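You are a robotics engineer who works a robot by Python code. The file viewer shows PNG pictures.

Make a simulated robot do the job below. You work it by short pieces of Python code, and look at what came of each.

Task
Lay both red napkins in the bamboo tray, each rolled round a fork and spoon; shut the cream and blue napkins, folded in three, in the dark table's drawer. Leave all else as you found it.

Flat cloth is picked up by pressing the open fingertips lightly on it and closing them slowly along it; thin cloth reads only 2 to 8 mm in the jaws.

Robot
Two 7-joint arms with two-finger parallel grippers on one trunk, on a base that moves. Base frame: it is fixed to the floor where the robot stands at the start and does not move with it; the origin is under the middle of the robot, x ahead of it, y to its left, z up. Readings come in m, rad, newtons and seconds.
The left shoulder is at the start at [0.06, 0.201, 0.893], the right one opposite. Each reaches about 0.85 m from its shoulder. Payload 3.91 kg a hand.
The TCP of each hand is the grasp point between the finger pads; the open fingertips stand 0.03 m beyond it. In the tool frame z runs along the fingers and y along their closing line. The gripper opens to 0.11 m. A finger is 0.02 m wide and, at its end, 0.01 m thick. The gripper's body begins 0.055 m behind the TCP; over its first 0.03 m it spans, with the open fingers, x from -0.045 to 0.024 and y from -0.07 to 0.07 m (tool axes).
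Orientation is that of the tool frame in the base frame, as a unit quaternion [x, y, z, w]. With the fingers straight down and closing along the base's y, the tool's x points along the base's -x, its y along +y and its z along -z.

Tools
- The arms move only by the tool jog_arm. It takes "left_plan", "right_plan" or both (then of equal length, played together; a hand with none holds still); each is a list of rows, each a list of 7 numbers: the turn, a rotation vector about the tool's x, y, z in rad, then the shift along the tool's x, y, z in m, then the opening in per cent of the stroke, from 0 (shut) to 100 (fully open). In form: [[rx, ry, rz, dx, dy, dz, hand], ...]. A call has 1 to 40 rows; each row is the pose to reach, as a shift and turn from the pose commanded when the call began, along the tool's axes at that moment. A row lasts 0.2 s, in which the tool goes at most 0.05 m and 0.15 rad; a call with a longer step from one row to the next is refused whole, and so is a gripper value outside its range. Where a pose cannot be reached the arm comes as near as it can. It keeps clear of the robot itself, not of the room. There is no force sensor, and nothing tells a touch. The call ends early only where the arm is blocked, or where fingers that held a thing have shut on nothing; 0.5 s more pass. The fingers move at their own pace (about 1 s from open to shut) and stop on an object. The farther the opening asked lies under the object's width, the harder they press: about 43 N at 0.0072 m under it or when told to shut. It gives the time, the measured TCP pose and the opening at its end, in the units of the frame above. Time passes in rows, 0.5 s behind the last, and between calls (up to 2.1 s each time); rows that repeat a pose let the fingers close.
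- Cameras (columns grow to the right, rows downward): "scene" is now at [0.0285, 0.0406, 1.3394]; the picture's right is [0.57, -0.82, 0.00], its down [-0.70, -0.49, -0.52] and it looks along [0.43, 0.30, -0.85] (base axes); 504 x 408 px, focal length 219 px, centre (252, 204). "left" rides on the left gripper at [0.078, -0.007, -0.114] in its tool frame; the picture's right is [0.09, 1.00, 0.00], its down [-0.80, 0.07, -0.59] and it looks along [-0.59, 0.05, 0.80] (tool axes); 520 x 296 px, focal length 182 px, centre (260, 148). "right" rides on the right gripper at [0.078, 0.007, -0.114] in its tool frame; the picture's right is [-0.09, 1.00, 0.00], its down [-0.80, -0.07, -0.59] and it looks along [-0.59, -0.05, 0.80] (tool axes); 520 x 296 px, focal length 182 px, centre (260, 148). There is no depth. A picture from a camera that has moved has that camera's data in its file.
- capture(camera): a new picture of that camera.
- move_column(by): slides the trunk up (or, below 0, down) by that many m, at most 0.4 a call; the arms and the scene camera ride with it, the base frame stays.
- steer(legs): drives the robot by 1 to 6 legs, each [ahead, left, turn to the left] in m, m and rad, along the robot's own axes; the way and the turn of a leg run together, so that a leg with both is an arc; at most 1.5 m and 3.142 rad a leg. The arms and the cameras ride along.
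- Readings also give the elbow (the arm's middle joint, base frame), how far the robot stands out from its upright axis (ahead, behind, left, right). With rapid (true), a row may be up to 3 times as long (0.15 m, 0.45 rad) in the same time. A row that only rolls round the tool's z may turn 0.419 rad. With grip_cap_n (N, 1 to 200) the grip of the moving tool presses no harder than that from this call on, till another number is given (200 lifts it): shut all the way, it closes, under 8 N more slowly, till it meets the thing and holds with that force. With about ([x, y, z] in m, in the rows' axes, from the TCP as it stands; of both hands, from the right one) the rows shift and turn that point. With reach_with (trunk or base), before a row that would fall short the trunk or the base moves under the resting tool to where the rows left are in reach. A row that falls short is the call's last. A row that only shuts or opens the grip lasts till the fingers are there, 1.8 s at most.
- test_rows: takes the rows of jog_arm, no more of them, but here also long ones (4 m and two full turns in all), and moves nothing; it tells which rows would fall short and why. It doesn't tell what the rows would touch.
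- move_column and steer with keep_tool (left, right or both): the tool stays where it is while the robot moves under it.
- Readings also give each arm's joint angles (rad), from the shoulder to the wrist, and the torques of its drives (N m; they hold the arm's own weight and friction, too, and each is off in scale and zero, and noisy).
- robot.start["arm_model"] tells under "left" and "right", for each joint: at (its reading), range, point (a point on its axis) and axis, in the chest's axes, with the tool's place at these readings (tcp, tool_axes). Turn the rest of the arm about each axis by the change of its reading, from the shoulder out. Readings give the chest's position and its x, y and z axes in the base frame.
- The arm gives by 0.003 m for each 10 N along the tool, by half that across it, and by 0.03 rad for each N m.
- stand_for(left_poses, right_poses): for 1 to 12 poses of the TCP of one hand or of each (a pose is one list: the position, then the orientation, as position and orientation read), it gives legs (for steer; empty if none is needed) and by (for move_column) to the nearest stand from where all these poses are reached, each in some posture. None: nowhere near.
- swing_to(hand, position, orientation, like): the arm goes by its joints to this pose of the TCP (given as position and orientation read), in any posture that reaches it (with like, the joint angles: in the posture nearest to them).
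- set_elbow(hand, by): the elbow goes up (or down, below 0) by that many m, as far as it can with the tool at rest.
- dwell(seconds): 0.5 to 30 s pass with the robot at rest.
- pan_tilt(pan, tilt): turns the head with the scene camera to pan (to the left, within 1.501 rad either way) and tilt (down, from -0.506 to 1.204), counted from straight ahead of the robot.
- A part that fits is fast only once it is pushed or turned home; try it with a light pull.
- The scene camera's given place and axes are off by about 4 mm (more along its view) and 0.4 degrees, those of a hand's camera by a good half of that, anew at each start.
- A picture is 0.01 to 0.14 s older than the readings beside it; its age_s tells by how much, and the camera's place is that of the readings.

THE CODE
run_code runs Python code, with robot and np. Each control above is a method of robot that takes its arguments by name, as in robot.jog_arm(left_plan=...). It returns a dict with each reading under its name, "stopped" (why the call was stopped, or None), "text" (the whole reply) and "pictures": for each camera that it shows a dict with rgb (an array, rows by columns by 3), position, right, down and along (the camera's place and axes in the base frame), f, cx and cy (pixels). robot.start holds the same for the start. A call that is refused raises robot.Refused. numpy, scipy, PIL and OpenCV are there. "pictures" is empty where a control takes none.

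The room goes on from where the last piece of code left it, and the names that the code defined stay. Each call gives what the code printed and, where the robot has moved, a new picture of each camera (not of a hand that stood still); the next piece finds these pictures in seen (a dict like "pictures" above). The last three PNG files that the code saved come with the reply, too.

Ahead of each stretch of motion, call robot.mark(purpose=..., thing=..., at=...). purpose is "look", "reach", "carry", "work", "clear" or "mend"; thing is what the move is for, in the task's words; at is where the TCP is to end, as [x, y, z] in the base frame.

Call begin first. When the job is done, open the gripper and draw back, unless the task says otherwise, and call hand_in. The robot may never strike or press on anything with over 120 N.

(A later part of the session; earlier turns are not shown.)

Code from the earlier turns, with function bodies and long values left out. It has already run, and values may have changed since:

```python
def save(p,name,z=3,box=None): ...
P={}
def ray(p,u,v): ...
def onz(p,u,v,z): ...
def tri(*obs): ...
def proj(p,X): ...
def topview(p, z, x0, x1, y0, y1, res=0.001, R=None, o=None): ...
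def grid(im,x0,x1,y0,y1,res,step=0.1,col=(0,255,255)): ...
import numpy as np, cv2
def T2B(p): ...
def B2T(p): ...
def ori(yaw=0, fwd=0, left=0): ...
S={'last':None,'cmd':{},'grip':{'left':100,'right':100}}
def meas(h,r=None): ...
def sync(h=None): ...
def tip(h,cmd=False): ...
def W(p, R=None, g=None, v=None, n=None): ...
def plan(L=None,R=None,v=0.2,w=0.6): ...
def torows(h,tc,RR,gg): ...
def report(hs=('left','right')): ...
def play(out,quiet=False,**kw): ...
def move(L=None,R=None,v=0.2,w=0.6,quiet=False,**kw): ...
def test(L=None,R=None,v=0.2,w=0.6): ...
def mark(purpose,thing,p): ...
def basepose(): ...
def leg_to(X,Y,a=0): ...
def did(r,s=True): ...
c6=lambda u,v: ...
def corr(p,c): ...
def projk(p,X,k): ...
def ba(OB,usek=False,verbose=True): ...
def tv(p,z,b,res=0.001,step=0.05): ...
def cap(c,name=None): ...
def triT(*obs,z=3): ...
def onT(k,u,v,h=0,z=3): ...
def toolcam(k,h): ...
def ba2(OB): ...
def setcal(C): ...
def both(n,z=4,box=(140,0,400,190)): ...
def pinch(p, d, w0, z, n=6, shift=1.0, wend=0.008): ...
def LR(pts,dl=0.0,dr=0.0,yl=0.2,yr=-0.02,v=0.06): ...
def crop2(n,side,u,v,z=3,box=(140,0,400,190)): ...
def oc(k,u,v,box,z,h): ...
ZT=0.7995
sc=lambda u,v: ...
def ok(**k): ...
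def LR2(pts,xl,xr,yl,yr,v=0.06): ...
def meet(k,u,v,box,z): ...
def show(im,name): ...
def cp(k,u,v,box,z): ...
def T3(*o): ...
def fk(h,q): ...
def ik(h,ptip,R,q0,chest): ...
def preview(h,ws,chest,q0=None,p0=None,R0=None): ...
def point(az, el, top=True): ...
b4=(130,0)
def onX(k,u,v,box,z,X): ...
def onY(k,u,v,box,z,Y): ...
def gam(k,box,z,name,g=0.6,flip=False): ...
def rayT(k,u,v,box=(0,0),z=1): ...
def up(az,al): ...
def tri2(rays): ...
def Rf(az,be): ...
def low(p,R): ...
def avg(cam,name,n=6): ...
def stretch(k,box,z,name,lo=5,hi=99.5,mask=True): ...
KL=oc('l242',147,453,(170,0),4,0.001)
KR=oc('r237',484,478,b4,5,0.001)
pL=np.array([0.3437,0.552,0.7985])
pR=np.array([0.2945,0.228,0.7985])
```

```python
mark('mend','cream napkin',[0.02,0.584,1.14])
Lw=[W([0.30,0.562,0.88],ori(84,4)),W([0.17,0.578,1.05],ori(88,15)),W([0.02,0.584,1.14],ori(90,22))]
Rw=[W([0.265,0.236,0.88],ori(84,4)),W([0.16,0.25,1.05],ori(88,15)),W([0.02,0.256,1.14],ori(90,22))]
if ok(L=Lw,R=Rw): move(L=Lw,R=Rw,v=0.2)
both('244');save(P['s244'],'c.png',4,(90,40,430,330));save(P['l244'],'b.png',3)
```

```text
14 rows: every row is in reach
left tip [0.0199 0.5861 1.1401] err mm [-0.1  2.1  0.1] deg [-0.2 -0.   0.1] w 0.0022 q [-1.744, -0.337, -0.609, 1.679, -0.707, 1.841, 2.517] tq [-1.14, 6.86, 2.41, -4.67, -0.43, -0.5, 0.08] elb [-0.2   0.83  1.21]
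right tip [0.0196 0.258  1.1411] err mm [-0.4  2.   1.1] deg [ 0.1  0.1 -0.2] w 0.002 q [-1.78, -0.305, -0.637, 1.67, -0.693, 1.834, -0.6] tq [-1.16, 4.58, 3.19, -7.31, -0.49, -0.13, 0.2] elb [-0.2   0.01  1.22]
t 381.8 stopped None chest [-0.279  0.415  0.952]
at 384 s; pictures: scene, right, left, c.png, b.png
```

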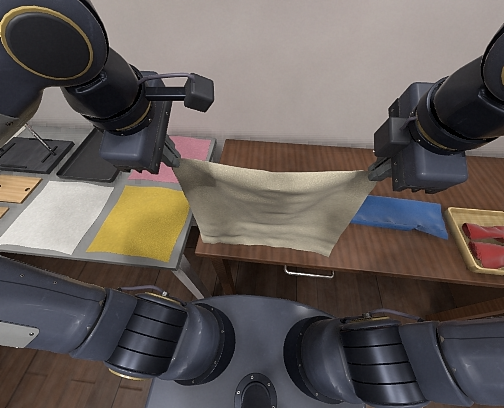

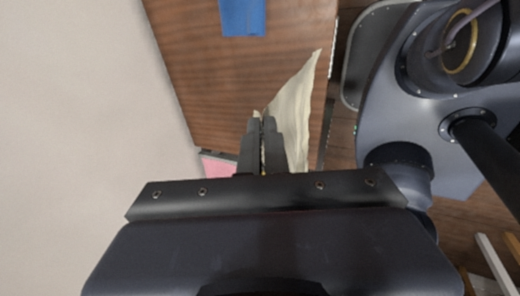

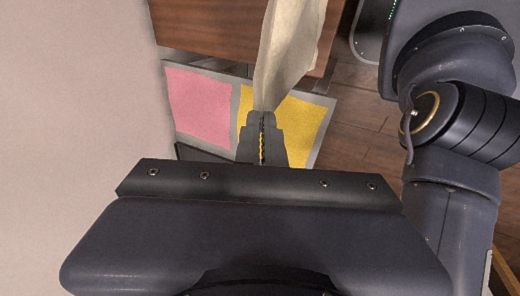

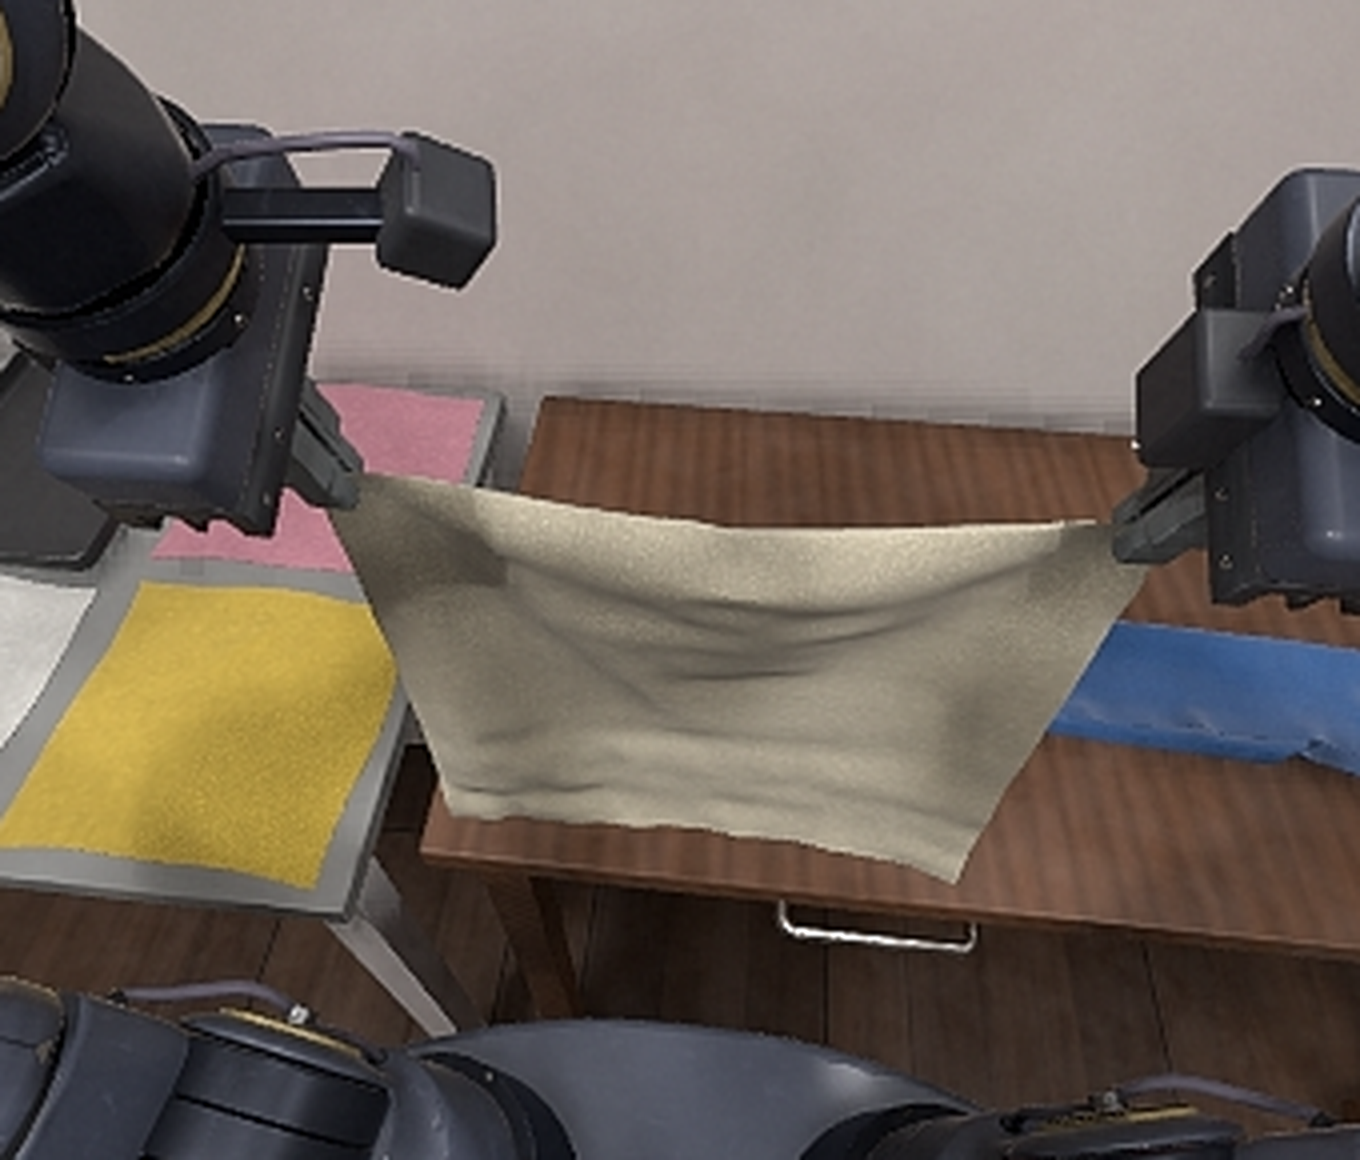

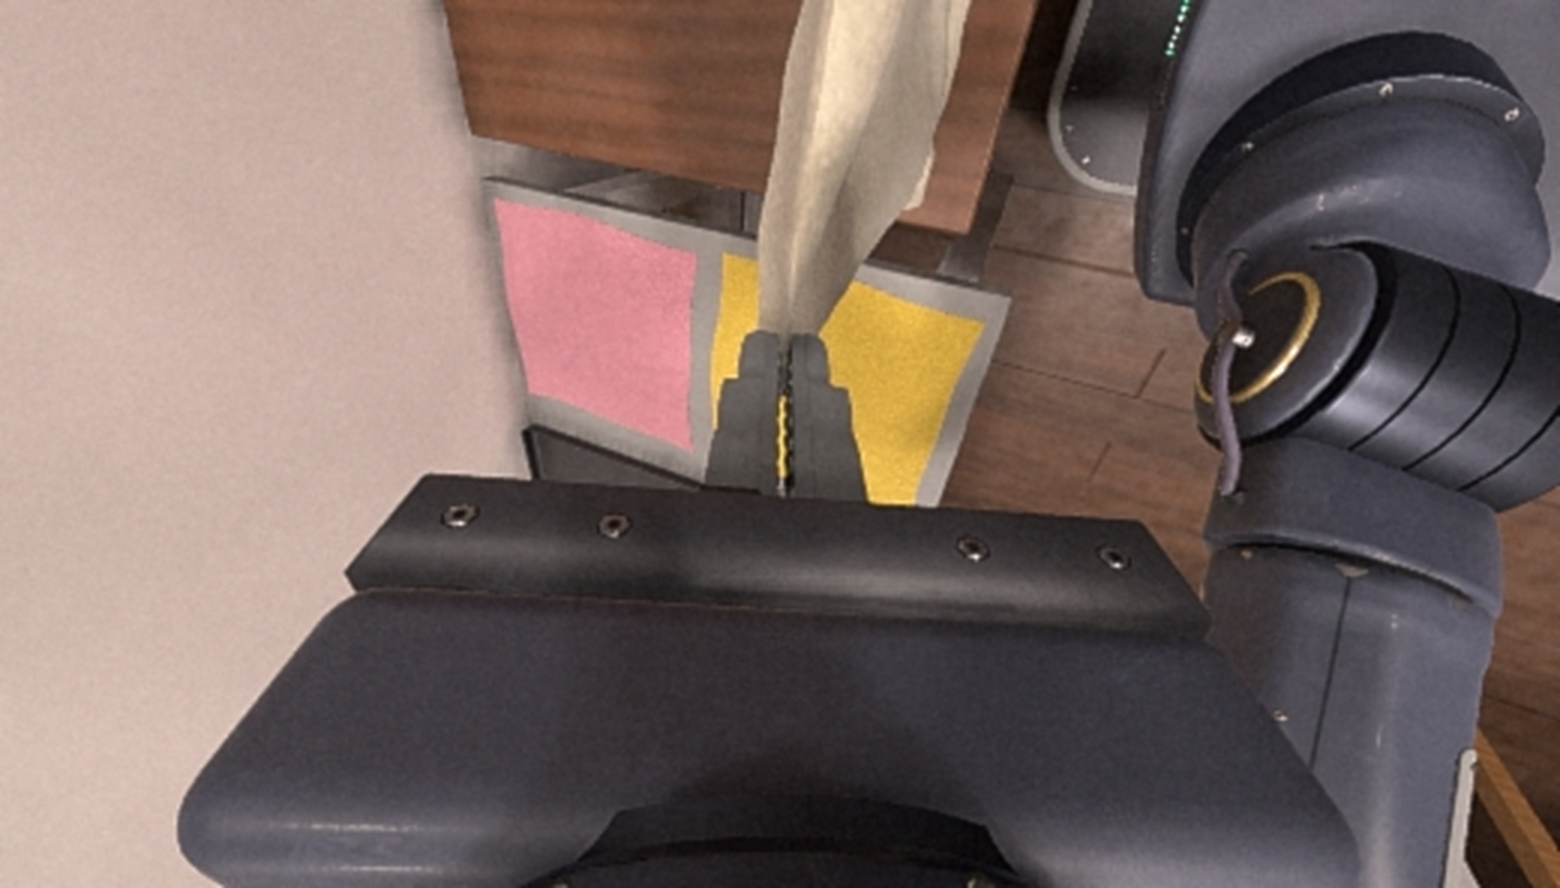

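```python
import inspect
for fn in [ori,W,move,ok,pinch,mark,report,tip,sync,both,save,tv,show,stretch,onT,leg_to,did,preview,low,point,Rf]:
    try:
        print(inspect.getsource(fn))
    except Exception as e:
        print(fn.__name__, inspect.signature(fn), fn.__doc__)
report()
print(S)
```

```text
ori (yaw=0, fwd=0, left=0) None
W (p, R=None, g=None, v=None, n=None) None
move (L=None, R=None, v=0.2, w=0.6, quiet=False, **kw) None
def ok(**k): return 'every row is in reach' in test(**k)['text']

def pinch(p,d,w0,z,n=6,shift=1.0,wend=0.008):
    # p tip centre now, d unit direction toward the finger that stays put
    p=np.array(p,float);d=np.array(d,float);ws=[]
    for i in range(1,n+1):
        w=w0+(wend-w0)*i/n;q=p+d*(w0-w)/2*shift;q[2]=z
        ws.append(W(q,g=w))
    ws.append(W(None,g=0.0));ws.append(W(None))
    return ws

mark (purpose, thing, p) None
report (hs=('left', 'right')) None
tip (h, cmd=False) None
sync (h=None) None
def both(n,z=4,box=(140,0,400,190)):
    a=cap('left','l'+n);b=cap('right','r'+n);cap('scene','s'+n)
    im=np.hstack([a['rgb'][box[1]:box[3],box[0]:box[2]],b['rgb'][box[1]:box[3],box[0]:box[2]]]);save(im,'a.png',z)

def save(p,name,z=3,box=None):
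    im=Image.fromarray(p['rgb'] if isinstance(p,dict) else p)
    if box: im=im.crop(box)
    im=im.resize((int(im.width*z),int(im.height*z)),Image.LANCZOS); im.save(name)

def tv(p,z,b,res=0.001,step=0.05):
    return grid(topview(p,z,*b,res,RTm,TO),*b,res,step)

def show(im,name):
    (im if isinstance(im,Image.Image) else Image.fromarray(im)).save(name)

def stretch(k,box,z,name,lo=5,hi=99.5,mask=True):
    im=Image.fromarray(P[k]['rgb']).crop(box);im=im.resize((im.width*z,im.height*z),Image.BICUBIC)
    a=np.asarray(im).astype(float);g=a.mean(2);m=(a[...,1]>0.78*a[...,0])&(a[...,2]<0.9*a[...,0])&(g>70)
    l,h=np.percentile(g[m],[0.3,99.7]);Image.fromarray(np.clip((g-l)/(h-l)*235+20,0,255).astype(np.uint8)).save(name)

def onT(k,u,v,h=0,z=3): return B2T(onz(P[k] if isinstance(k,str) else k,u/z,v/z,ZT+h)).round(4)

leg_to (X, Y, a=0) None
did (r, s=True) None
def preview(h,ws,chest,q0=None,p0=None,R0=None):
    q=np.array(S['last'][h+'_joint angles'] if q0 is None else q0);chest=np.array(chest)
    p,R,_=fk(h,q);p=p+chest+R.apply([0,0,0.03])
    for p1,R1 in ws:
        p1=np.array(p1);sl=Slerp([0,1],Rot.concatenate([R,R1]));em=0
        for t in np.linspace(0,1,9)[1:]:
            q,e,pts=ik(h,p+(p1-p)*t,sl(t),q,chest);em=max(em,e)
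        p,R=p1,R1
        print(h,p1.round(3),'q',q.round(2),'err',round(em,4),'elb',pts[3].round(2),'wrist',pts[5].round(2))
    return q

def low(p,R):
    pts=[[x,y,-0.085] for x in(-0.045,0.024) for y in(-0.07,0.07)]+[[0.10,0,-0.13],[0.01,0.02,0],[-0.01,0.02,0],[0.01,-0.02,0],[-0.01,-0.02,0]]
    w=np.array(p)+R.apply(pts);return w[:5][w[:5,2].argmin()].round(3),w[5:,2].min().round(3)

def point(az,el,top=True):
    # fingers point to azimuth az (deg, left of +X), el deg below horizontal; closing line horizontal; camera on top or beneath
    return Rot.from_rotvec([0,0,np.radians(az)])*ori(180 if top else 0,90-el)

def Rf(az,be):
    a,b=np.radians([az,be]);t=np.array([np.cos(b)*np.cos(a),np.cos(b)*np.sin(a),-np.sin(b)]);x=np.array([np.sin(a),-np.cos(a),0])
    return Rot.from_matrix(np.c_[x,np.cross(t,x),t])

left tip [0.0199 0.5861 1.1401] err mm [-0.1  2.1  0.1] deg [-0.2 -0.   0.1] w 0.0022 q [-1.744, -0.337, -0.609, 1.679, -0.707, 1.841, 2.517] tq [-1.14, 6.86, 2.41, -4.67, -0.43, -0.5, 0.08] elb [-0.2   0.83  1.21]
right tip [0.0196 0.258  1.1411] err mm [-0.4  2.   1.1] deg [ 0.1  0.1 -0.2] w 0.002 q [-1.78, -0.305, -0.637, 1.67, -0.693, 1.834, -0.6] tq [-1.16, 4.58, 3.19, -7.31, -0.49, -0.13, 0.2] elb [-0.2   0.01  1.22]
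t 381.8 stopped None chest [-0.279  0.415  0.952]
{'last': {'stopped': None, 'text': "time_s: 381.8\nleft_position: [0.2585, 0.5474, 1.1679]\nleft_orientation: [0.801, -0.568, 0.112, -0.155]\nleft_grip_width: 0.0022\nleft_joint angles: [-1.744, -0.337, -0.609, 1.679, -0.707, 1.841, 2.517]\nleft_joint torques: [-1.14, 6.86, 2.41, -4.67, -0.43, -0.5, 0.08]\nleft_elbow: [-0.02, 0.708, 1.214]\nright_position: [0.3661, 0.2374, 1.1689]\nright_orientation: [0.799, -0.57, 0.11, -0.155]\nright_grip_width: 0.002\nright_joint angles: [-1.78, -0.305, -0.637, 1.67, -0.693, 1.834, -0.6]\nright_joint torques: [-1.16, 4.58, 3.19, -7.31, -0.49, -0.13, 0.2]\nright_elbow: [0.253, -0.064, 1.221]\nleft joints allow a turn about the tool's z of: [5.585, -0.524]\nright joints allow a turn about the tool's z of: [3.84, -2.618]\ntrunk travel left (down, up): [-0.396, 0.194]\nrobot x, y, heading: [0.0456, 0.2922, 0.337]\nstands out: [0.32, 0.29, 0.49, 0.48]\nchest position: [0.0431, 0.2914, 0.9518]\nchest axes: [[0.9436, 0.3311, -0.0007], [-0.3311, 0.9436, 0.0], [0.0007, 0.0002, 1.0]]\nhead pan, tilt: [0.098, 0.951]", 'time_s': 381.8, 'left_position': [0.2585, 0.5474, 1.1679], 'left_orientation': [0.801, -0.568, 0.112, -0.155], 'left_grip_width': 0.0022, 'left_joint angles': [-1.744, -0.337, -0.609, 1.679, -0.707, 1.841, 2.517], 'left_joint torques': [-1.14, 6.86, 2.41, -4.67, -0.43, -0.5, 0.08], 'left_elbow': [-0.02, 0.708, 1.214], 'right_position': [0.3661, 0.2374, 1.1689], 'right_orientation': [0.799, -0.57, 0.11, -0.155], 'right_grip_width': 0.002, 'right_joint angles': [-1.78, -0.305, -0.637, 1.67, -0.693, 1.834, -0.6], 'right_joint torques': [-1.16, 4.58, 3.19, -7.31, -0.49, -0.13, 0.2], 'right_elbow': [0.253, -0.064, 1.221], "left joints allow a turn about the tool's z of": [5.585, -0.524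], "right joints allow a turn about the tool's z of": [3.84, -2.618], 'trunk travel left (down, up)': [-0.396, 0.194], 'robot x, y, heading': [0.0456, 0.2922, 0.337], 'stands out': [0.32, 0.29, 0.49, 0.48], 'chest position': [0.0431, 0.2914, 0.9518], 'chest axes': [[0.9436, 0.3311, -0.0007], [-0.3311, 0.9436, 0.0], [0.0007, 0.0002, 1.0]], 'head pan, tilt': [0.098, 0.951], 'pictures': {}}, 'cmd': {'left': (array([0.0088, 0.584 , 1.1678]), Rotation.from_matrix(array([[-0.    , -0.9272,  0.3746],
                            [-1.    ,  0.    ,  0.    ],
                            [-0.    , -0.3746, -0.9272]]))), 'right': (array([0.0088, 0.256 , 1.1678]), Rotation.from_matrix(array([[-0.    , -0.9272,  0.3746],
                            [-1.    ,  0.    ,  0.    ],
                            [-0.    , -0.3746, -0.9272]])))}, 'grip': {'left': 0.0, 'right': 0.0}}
at 384 s; pictures: none, as the robot has not moved
```

```python
both('245')
save(P['s245'],'s.png',2.5)
save(np.hstack([P['l245']['rgb'],P['r245']['rgb']]),'b.png',1.6)
import dis
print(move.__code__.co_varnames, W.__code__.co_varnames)
print(W((0,0,0.9),ori(90,0),0.02))
```

```text
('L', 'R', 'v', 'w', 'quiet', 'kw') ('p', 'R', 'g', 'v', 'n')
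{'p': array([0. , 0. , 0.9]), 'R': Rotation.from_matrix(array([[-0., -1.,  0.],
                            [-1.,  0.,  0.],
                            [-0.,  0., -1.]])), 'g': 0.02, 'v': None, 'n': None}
at 385 s; pictures: s.png, b.png
```

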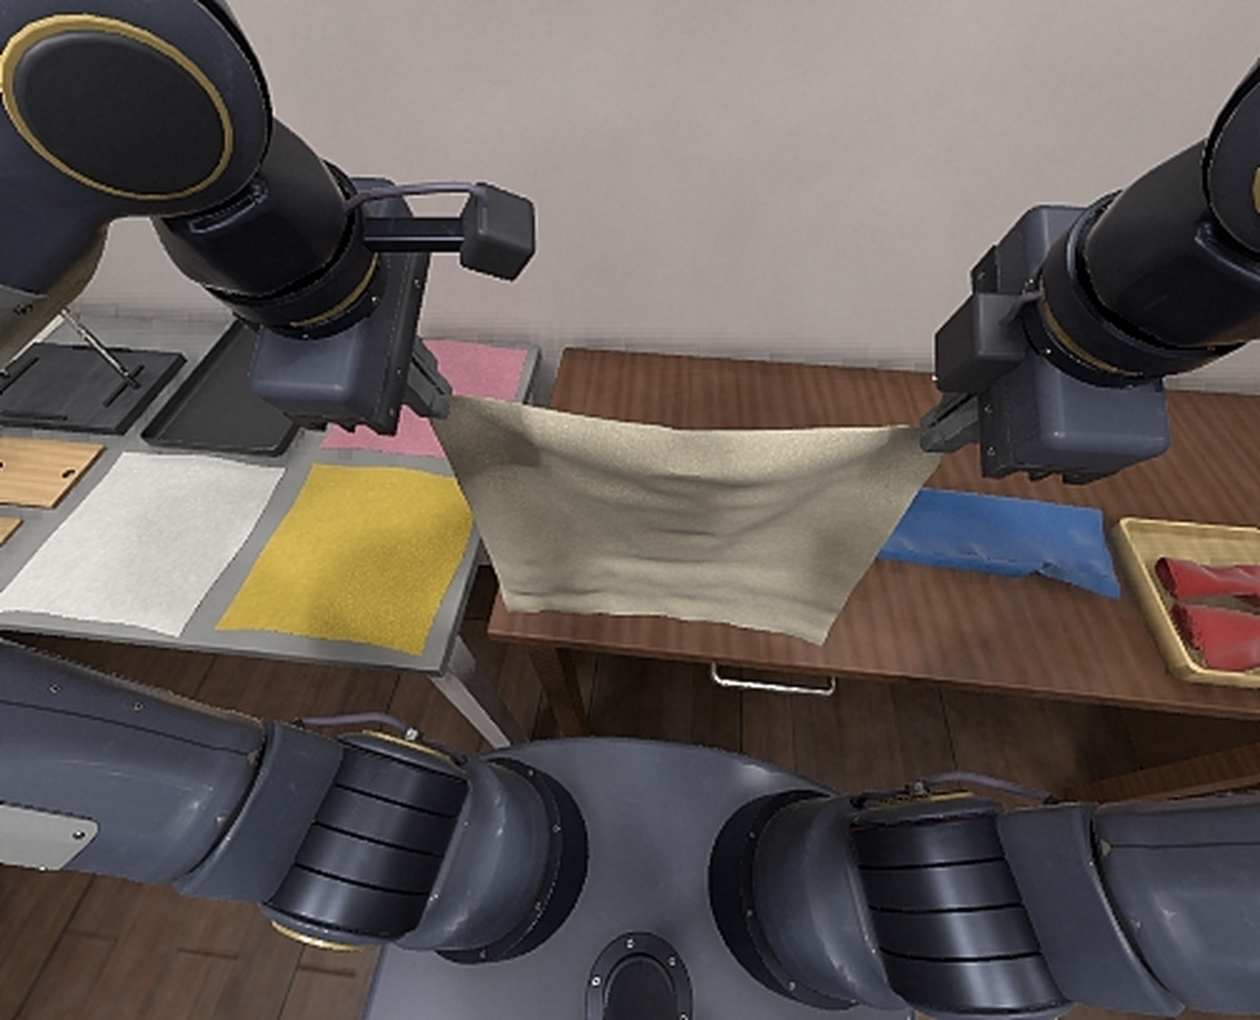

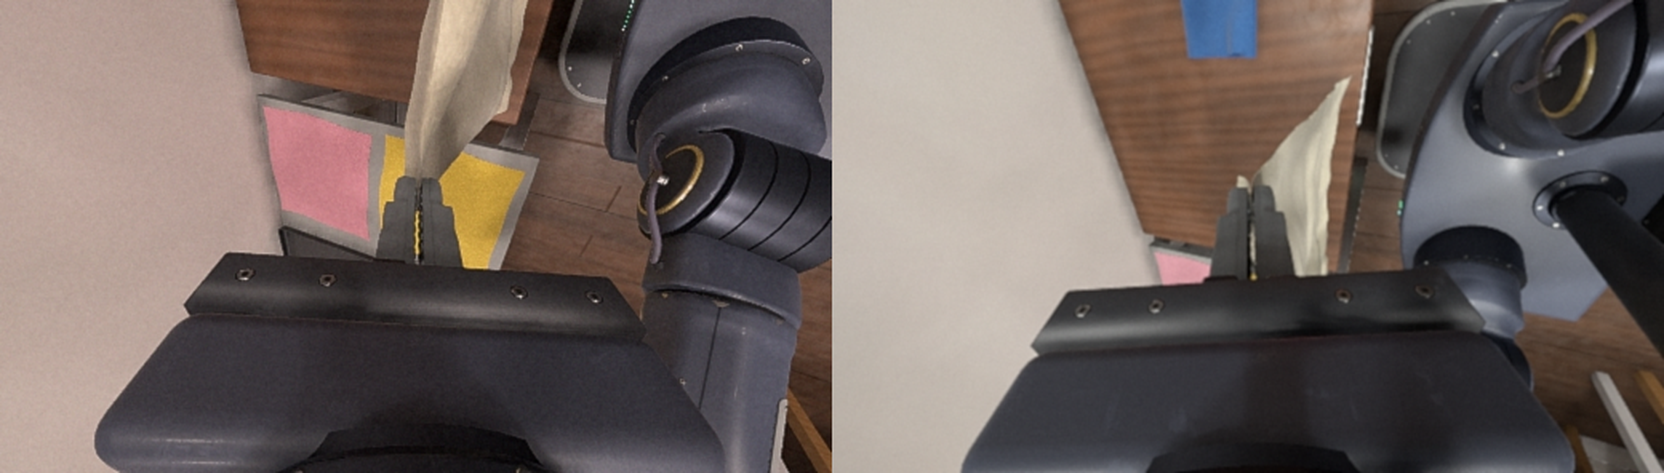

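```python
yL,yR=0.584,0.256
path=[(-0.02,1.125,22),(-0.025,1.065,22),(0.02,1.005,22),(0.08,0.95,22),(0.15,0.905,22),(0.22,0.87,22),(0.315,0.838,22)]
L=[W((x,yL,z),ori(90,f)) for x,z,f in path];R=[W((x,yR,z),ori(90,f)) for x,z,f in path]
print(ok(L=L,R=R))
preview('left',[(w['p'],w['R']) for w in L],(-0.279,0.415,0.952))
preview('right',[(w['p'],w['R']) for w in R],(-0.279,0.415,0.952))
```

```text
17 rows: every row is in reach
True
left [-0.02   0.584  1.125] q [-1.74 -0.41 -0.47  1.79 -0.68  1.9   2.66] err 0.0 elb [-0.2   0.85  1.2 ] wrist [-0.11  0.58  1.34]
left [-0.025  0.584  1.065] q [-1.72 -0.49 -0.47  2.01 -0.69  1.78  2.75] err 0.0 elb [-0.2   0.87  1.18] wrist [-0.11  0.58  1.28]
left [0.02  0.584 1.005] q [-1.71 -0.48 -0.7   2.14 -0.8   1.54  2.69] err 0.0 elb [-0.2   0.86  1.18] wrist [-0.07  0.58  1.22]
left [0.08  0.584 0.95 ] q [-1.79 -0.35 -1.1   2.17 -0.89  1.2   2.57] err 0.0 elb [-0.2   0.83  1.21] wrist [-0.01  0.58  1.17]
left [0.15  0.584 0.905] q [-2.25 -0.63 -1.57  2.08 -1.23  1.28  2.69] err 0.0017 elb [-0.09  0.85  1.16] wrist [0.06 0.59 1.12]
left [0.22  0.584 0.87 ] q [-2.25 -0.96 -1.57  1.98 -1.51  1.39  2.61] err 0.026 elb [-0.05  0.88  1.06] wrist [0.11 0.62 1.08]
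left [0.315 0.584 0.838] q [-2.25 -1.23 -1.57  1.8  -1.75  1.39  2.43] err 0.0597 elb [-0.02  0.89  0.97] wrist [0.17 0.65 1.04]
right [-0.02   0.256  1.125] q [-1.78 -0.38 -0.5   1.78 -0.67  1.88 -0.46] err 0.0 elb [-0.19 -0.01  1.2 ] wrist [-0.11  0.26  1.34]
right [-0.025  0.256  1.065] q [-1.76 -0.46 -0.5   2.01 -0.68  1.77 -0.37] err 0.0 elb [-0.19 -0.03  1.19] wrist [-0.11  0.26  1.28]
right [0.02  0.256 1.005] q [-1.75 -0.45 -0.72  2.14 -0.79  1.52 -0.43] err 0.0 elb [-0.19 -0.03  1.19] wrist [-0.07  0.26  1.22]
right [0.08  0.256 0.95 ] q [-1.83 -0.29 -1.14  2.16 -0.86  1.17 -0.56] err 0.0 elb [-0.2   0.01  1.22] wrist [-0.01  0.26  1.17]
right [0.15  0.256 0.905] q [-2.25 -0.61 -1.57  2.09 -1.21  1.25 -0.45] err 0.0091 elb [-0.1  -0.02  1.16] wrist [0.06 0.24 1.12]
right [0.22  0.256 0.87 ] q [-2.25 -0.95 -1.57  1.99 -1.51  1.37 -0.51] err 0.0333 elb [-0.05 -0.06  1.06] wrist [0.11 0.21 1.08]
right [0.315 0.256 0.838] q [-2.25 -1.23 -1.57  1.82 -1.75  1.38 -0.69] err 0.0662 elb [-0.02 -0.06  0.97] wrist [0.17 0.18 1.03]
at 385 s; pictures: scene
```

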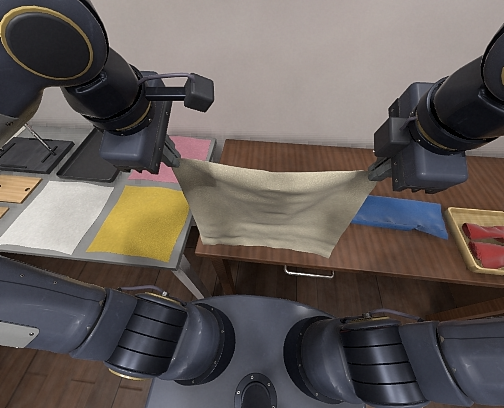

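```python
mark('work','cream napkin',(0.315,0.42,0.838))
move(L=L,R=R,v=0.15)
report()
both('246')
save(P['s246'],'s.png',2.5)
show(tv(P['s246'],ZT,(-0.05,0.45,0.15,0.68),0.0007,0.05),'t.png')
```

```text
left tip [0.3147 0.5853 0.8384] err mm [-0.2  1.4  0.4] deg [-0.2  0.1  0. ] w 0.0022 q [-0.571, 0.717, -0.634, 1.578, 0.051, 0.59, 1.604] tq [-5.86, -11.13, -0.46, -5.14, -0.08, -0.69, 0.13] elb [-0.03  0.59  1.23]
right tip [0.3146 0.2573 0.8386] err mm [-0.3  1.3  0.7] deg [ 0.1  0.2 -0.2] w 0.002 q [-0.623, 0.742, -0.688, 1.576, 0.106, 0.595, -1.552] tq [-5.42, -11.31, -0.52, -6.91, -0.25, -0.56, 0.24] elb [-0.03  0.25  1.23]
t 389.6 stopped None chest [-0.278  0.415  0.952]
left tip [0.3147 0.5853 0.8384] err mm [-0.2  1.4  0.4] deg [-0.2  0.1  0. ] w 0.0022 q [-0.571, 0.717, -0.634, 1.578, 0.051, 0.59, 1.604] tq [-5.86, -11.13, -0.46, -5.14, -0.08, -0.69, 0.13] elb [-0.03  0.59  1.23]
right tip [0.3146 0.2573 0.8386] err mm [-0.3  1.3  0.7] deg [ 0.1  0.2 -0.2] w 0.002 q [-0.623, 0.742, -0.688, 1.576, 0.106, 0.595, -1.552] tq [-5.42, -11.31, -0.52, -6.91, -0.25, -0.56, 0.24] elb [-0.03  0.25  1.23]
t 389.6 stopped None chest [-0.278  0.415  0.952]
at 390 s; pictures: scene, right, left, s.png, t.png
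```

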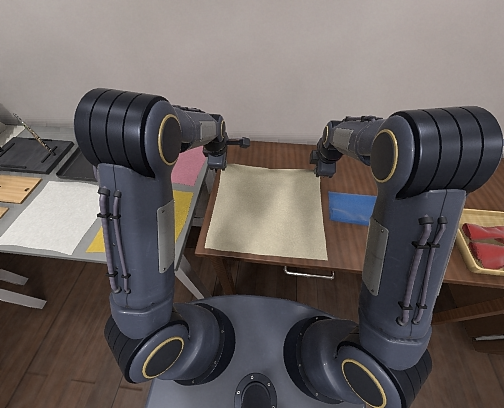

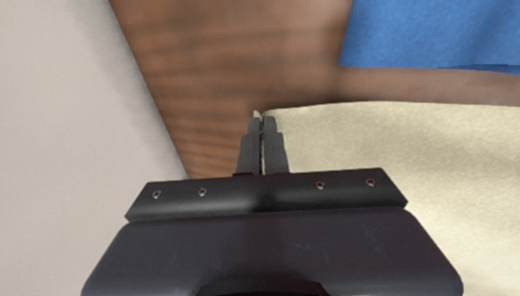

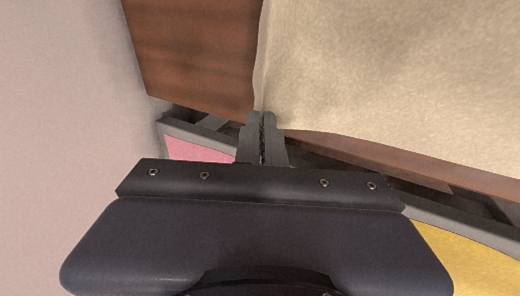

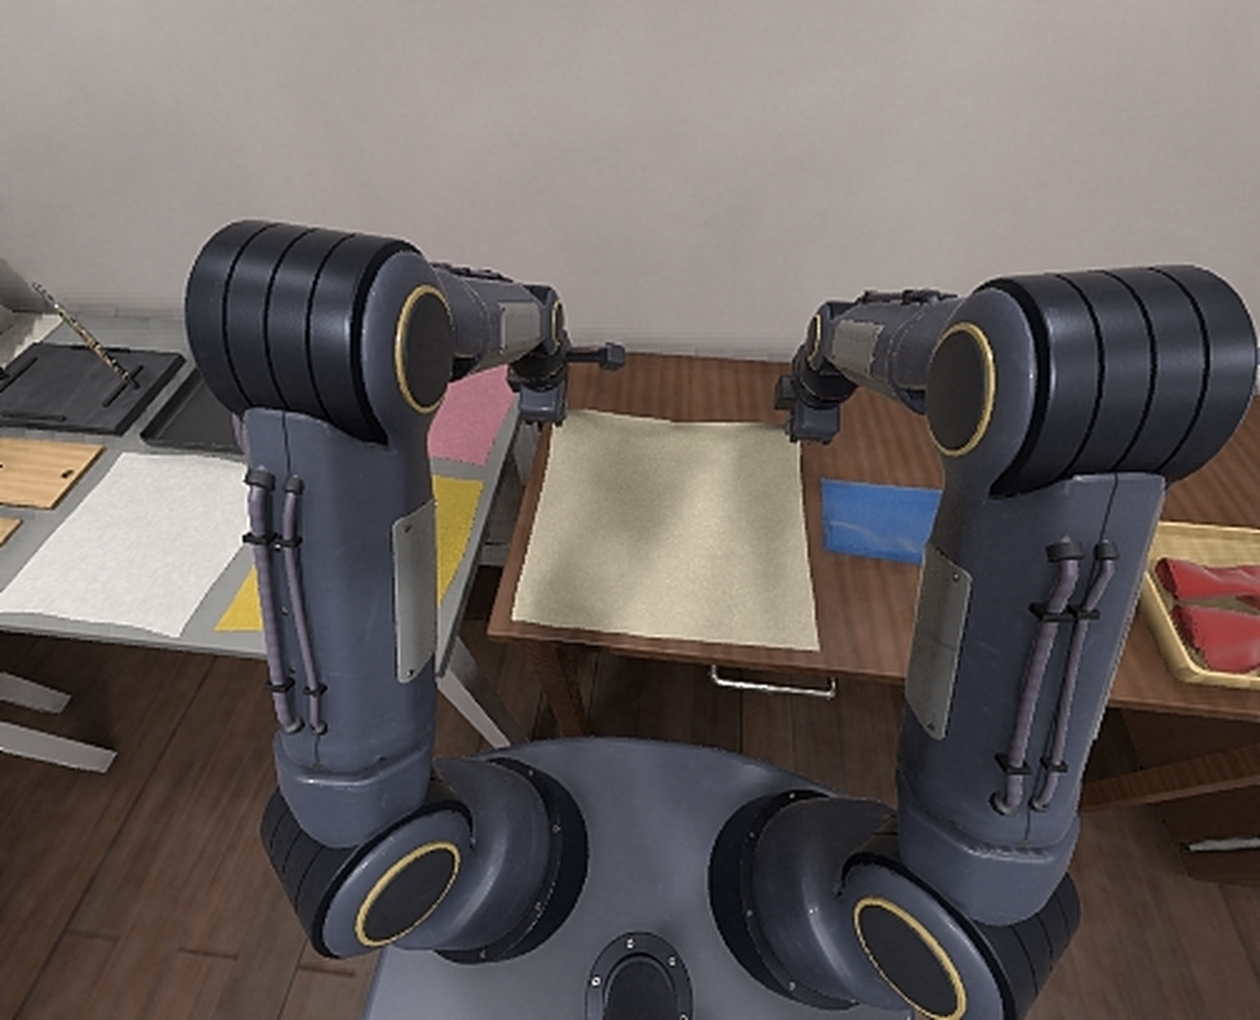

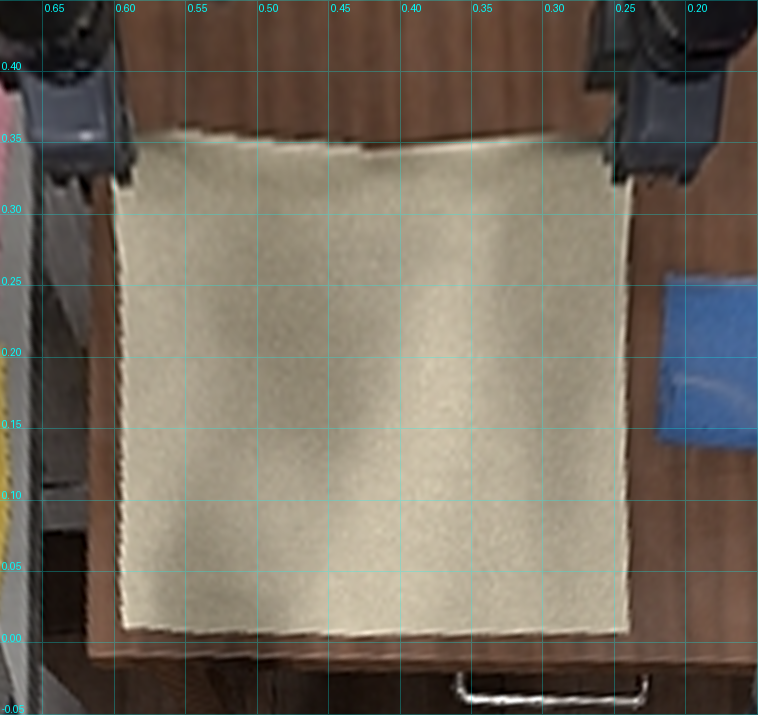

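```python
save(P['l246'],'l.png',6,(170,0,370,180))
save(P['r246'],'r.png',6,(170,50,370,180))
save(P['s246'],'s.png',8,(200,140,350,200))
```

```text
at 390 s; pictures: l.png, r.png, s.png
```

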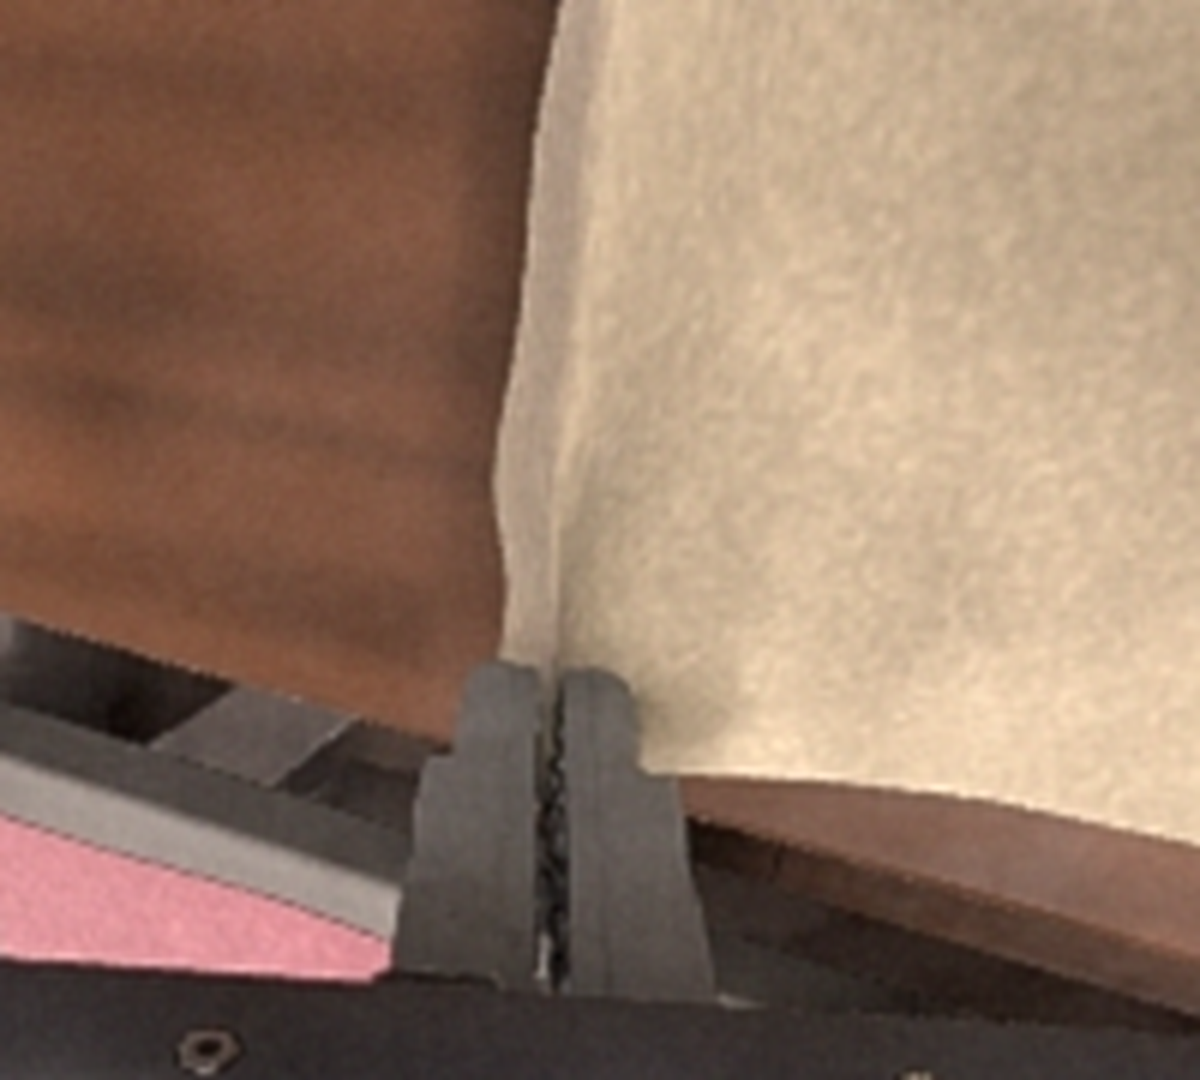

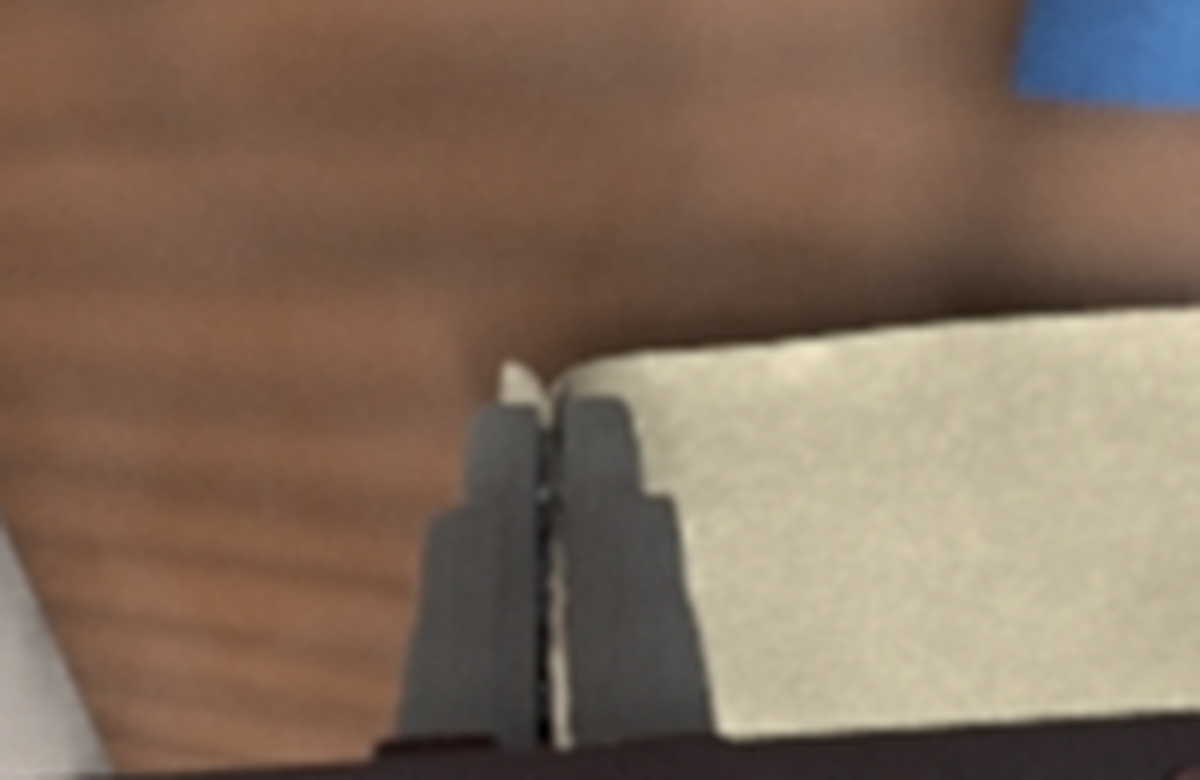

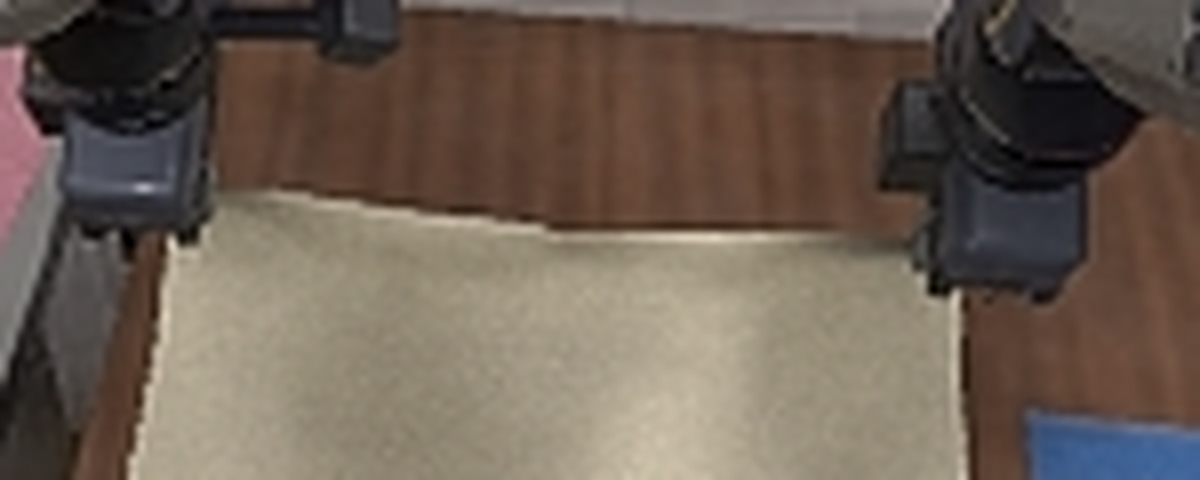

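```python
path=[(0.29,0.853,22),(0.25,0.861,22),(0.215,0.847,22),(0.196,0.828,22),(0.187,0.812,22)]
L=[W((x,yL,z),ori(90,f)) for x,z,f in path];R=[W((x,yR,z),ori(90,f)) for x,z,f in path]
print(ok(L=L,R=R))
preview('left',[(w['p'],w['R']) for w in L]+[((0.14,yL,0.812),ori(90,22))],(-0.279,0.415,0.952))
print(low((0.187,yL,0.812),ori(90,22)))
print([onT('s246',u,v,0,2.5) for u,v in [(512,620),(660,639),(819,650)]])
```

```text
6 rows: every row is in reach
True
left [0.29  0.584 0.853] q [-0.63  0.65 -0.67  1.66  0.02  0.59  1.63] err 0.0 elb [-0.06  0.59  1.25] wrist [0.2  0.58 1.07]
left [0.25  0.584 0.861] q [-0.74  0.56 -0.74  1.8  -0.03  0.55  1.67] err 0.0 elb [-0.09  0.6   1.26] wrist [0.16 0.58 1.08]
left [0.215 0.584 0.847] q [-0.81  0.51 -0.79  1.95 -0.06  0.47  1.71] err 0.0 elb [-0.11  0.6   1.27] wrist [0.13 0.58 1.06]
left [0.196 0.584 0.828] q [-0.82  0.51 -0.79  2.03 -0.06  0.38  1.72] err 0.0 elb [-0.11  0.6   1.27] wrist [0.11 0.58 1.05]
left [0.187 0.584 0.812] q [-0.81  0.53 -0.78  2.08 -0.06  0.32  1.72] err 0.0 elb [-0.1   0.6   1.27] wrist [0.1  0.58 1.03]
left [0.14  0.584 0.812] q [-0.97  0.47 -0.91  2.24 -0.1   0.26  1.78] err 0.0 elb [-0.13  0.6   1.28] wrist [0.05 0.58 1.03]
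(array([0.09 , 0.629, 0.865]), np.float64(0.805))
[array([0.0105, 0.5937, 0.7995]), array([0.004 , 0.42  , 0.7995]), array([0.0085, 0.2407, 0.7995])]
at 390 s; pictures: scene
```

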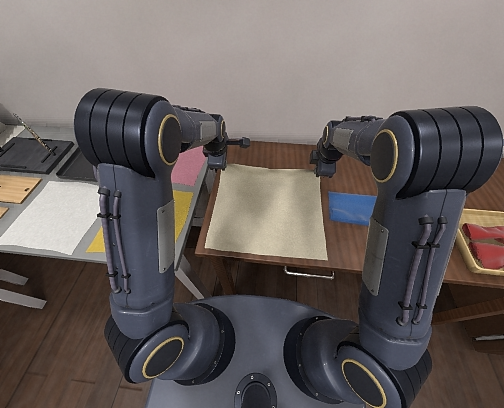

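```python
mark('work','cream napkin',(0.187,0.42,0.812))
move(L=L,R=R,v=0.08,quiet=True)
report()
both('247')
save(P['l247'],'l.png',5,(130,0,390,190))
save(P['r247'],'r.png',5,(130,0,390,190))
show(tv(P['s247'],ZT,(-0.05,0.35,0.15,0.68),0.0006,0.05),'t.png')
```

```text
left tip [0.187  0.5847 0.8121] err mm [0.1 0.8 0.1] deg [-0.2  0.1  0. ] w 0.0022 q [-0.817, 0.529, -0.787, 2.084, -0.054, 0.319, 1.719] tq [-3.44, -6.81, -0.1, -4.03, -0.08, -0.49, 0.04] elb [-0.1   0.6   1.27]
right tip [0.1867 0.2568 0.8126] err mm [-0.3  0.9  0.6] deg [-0.   0.2 -0.2] w 0.002 q [-0.878, 0.559, -0.831, 2.08, 0.017, 0.328, -1.45] tq [-3.74, -7.12, -0.19, -6.32, -0.25, -0.34, 0.17] elb [-0.11  0.25  1.27]
t 392.9 stopped None chest [-0.278  0.415  0.952]
at 393 s; pictures: scene, right, left, l.png, r.png, t.png
```

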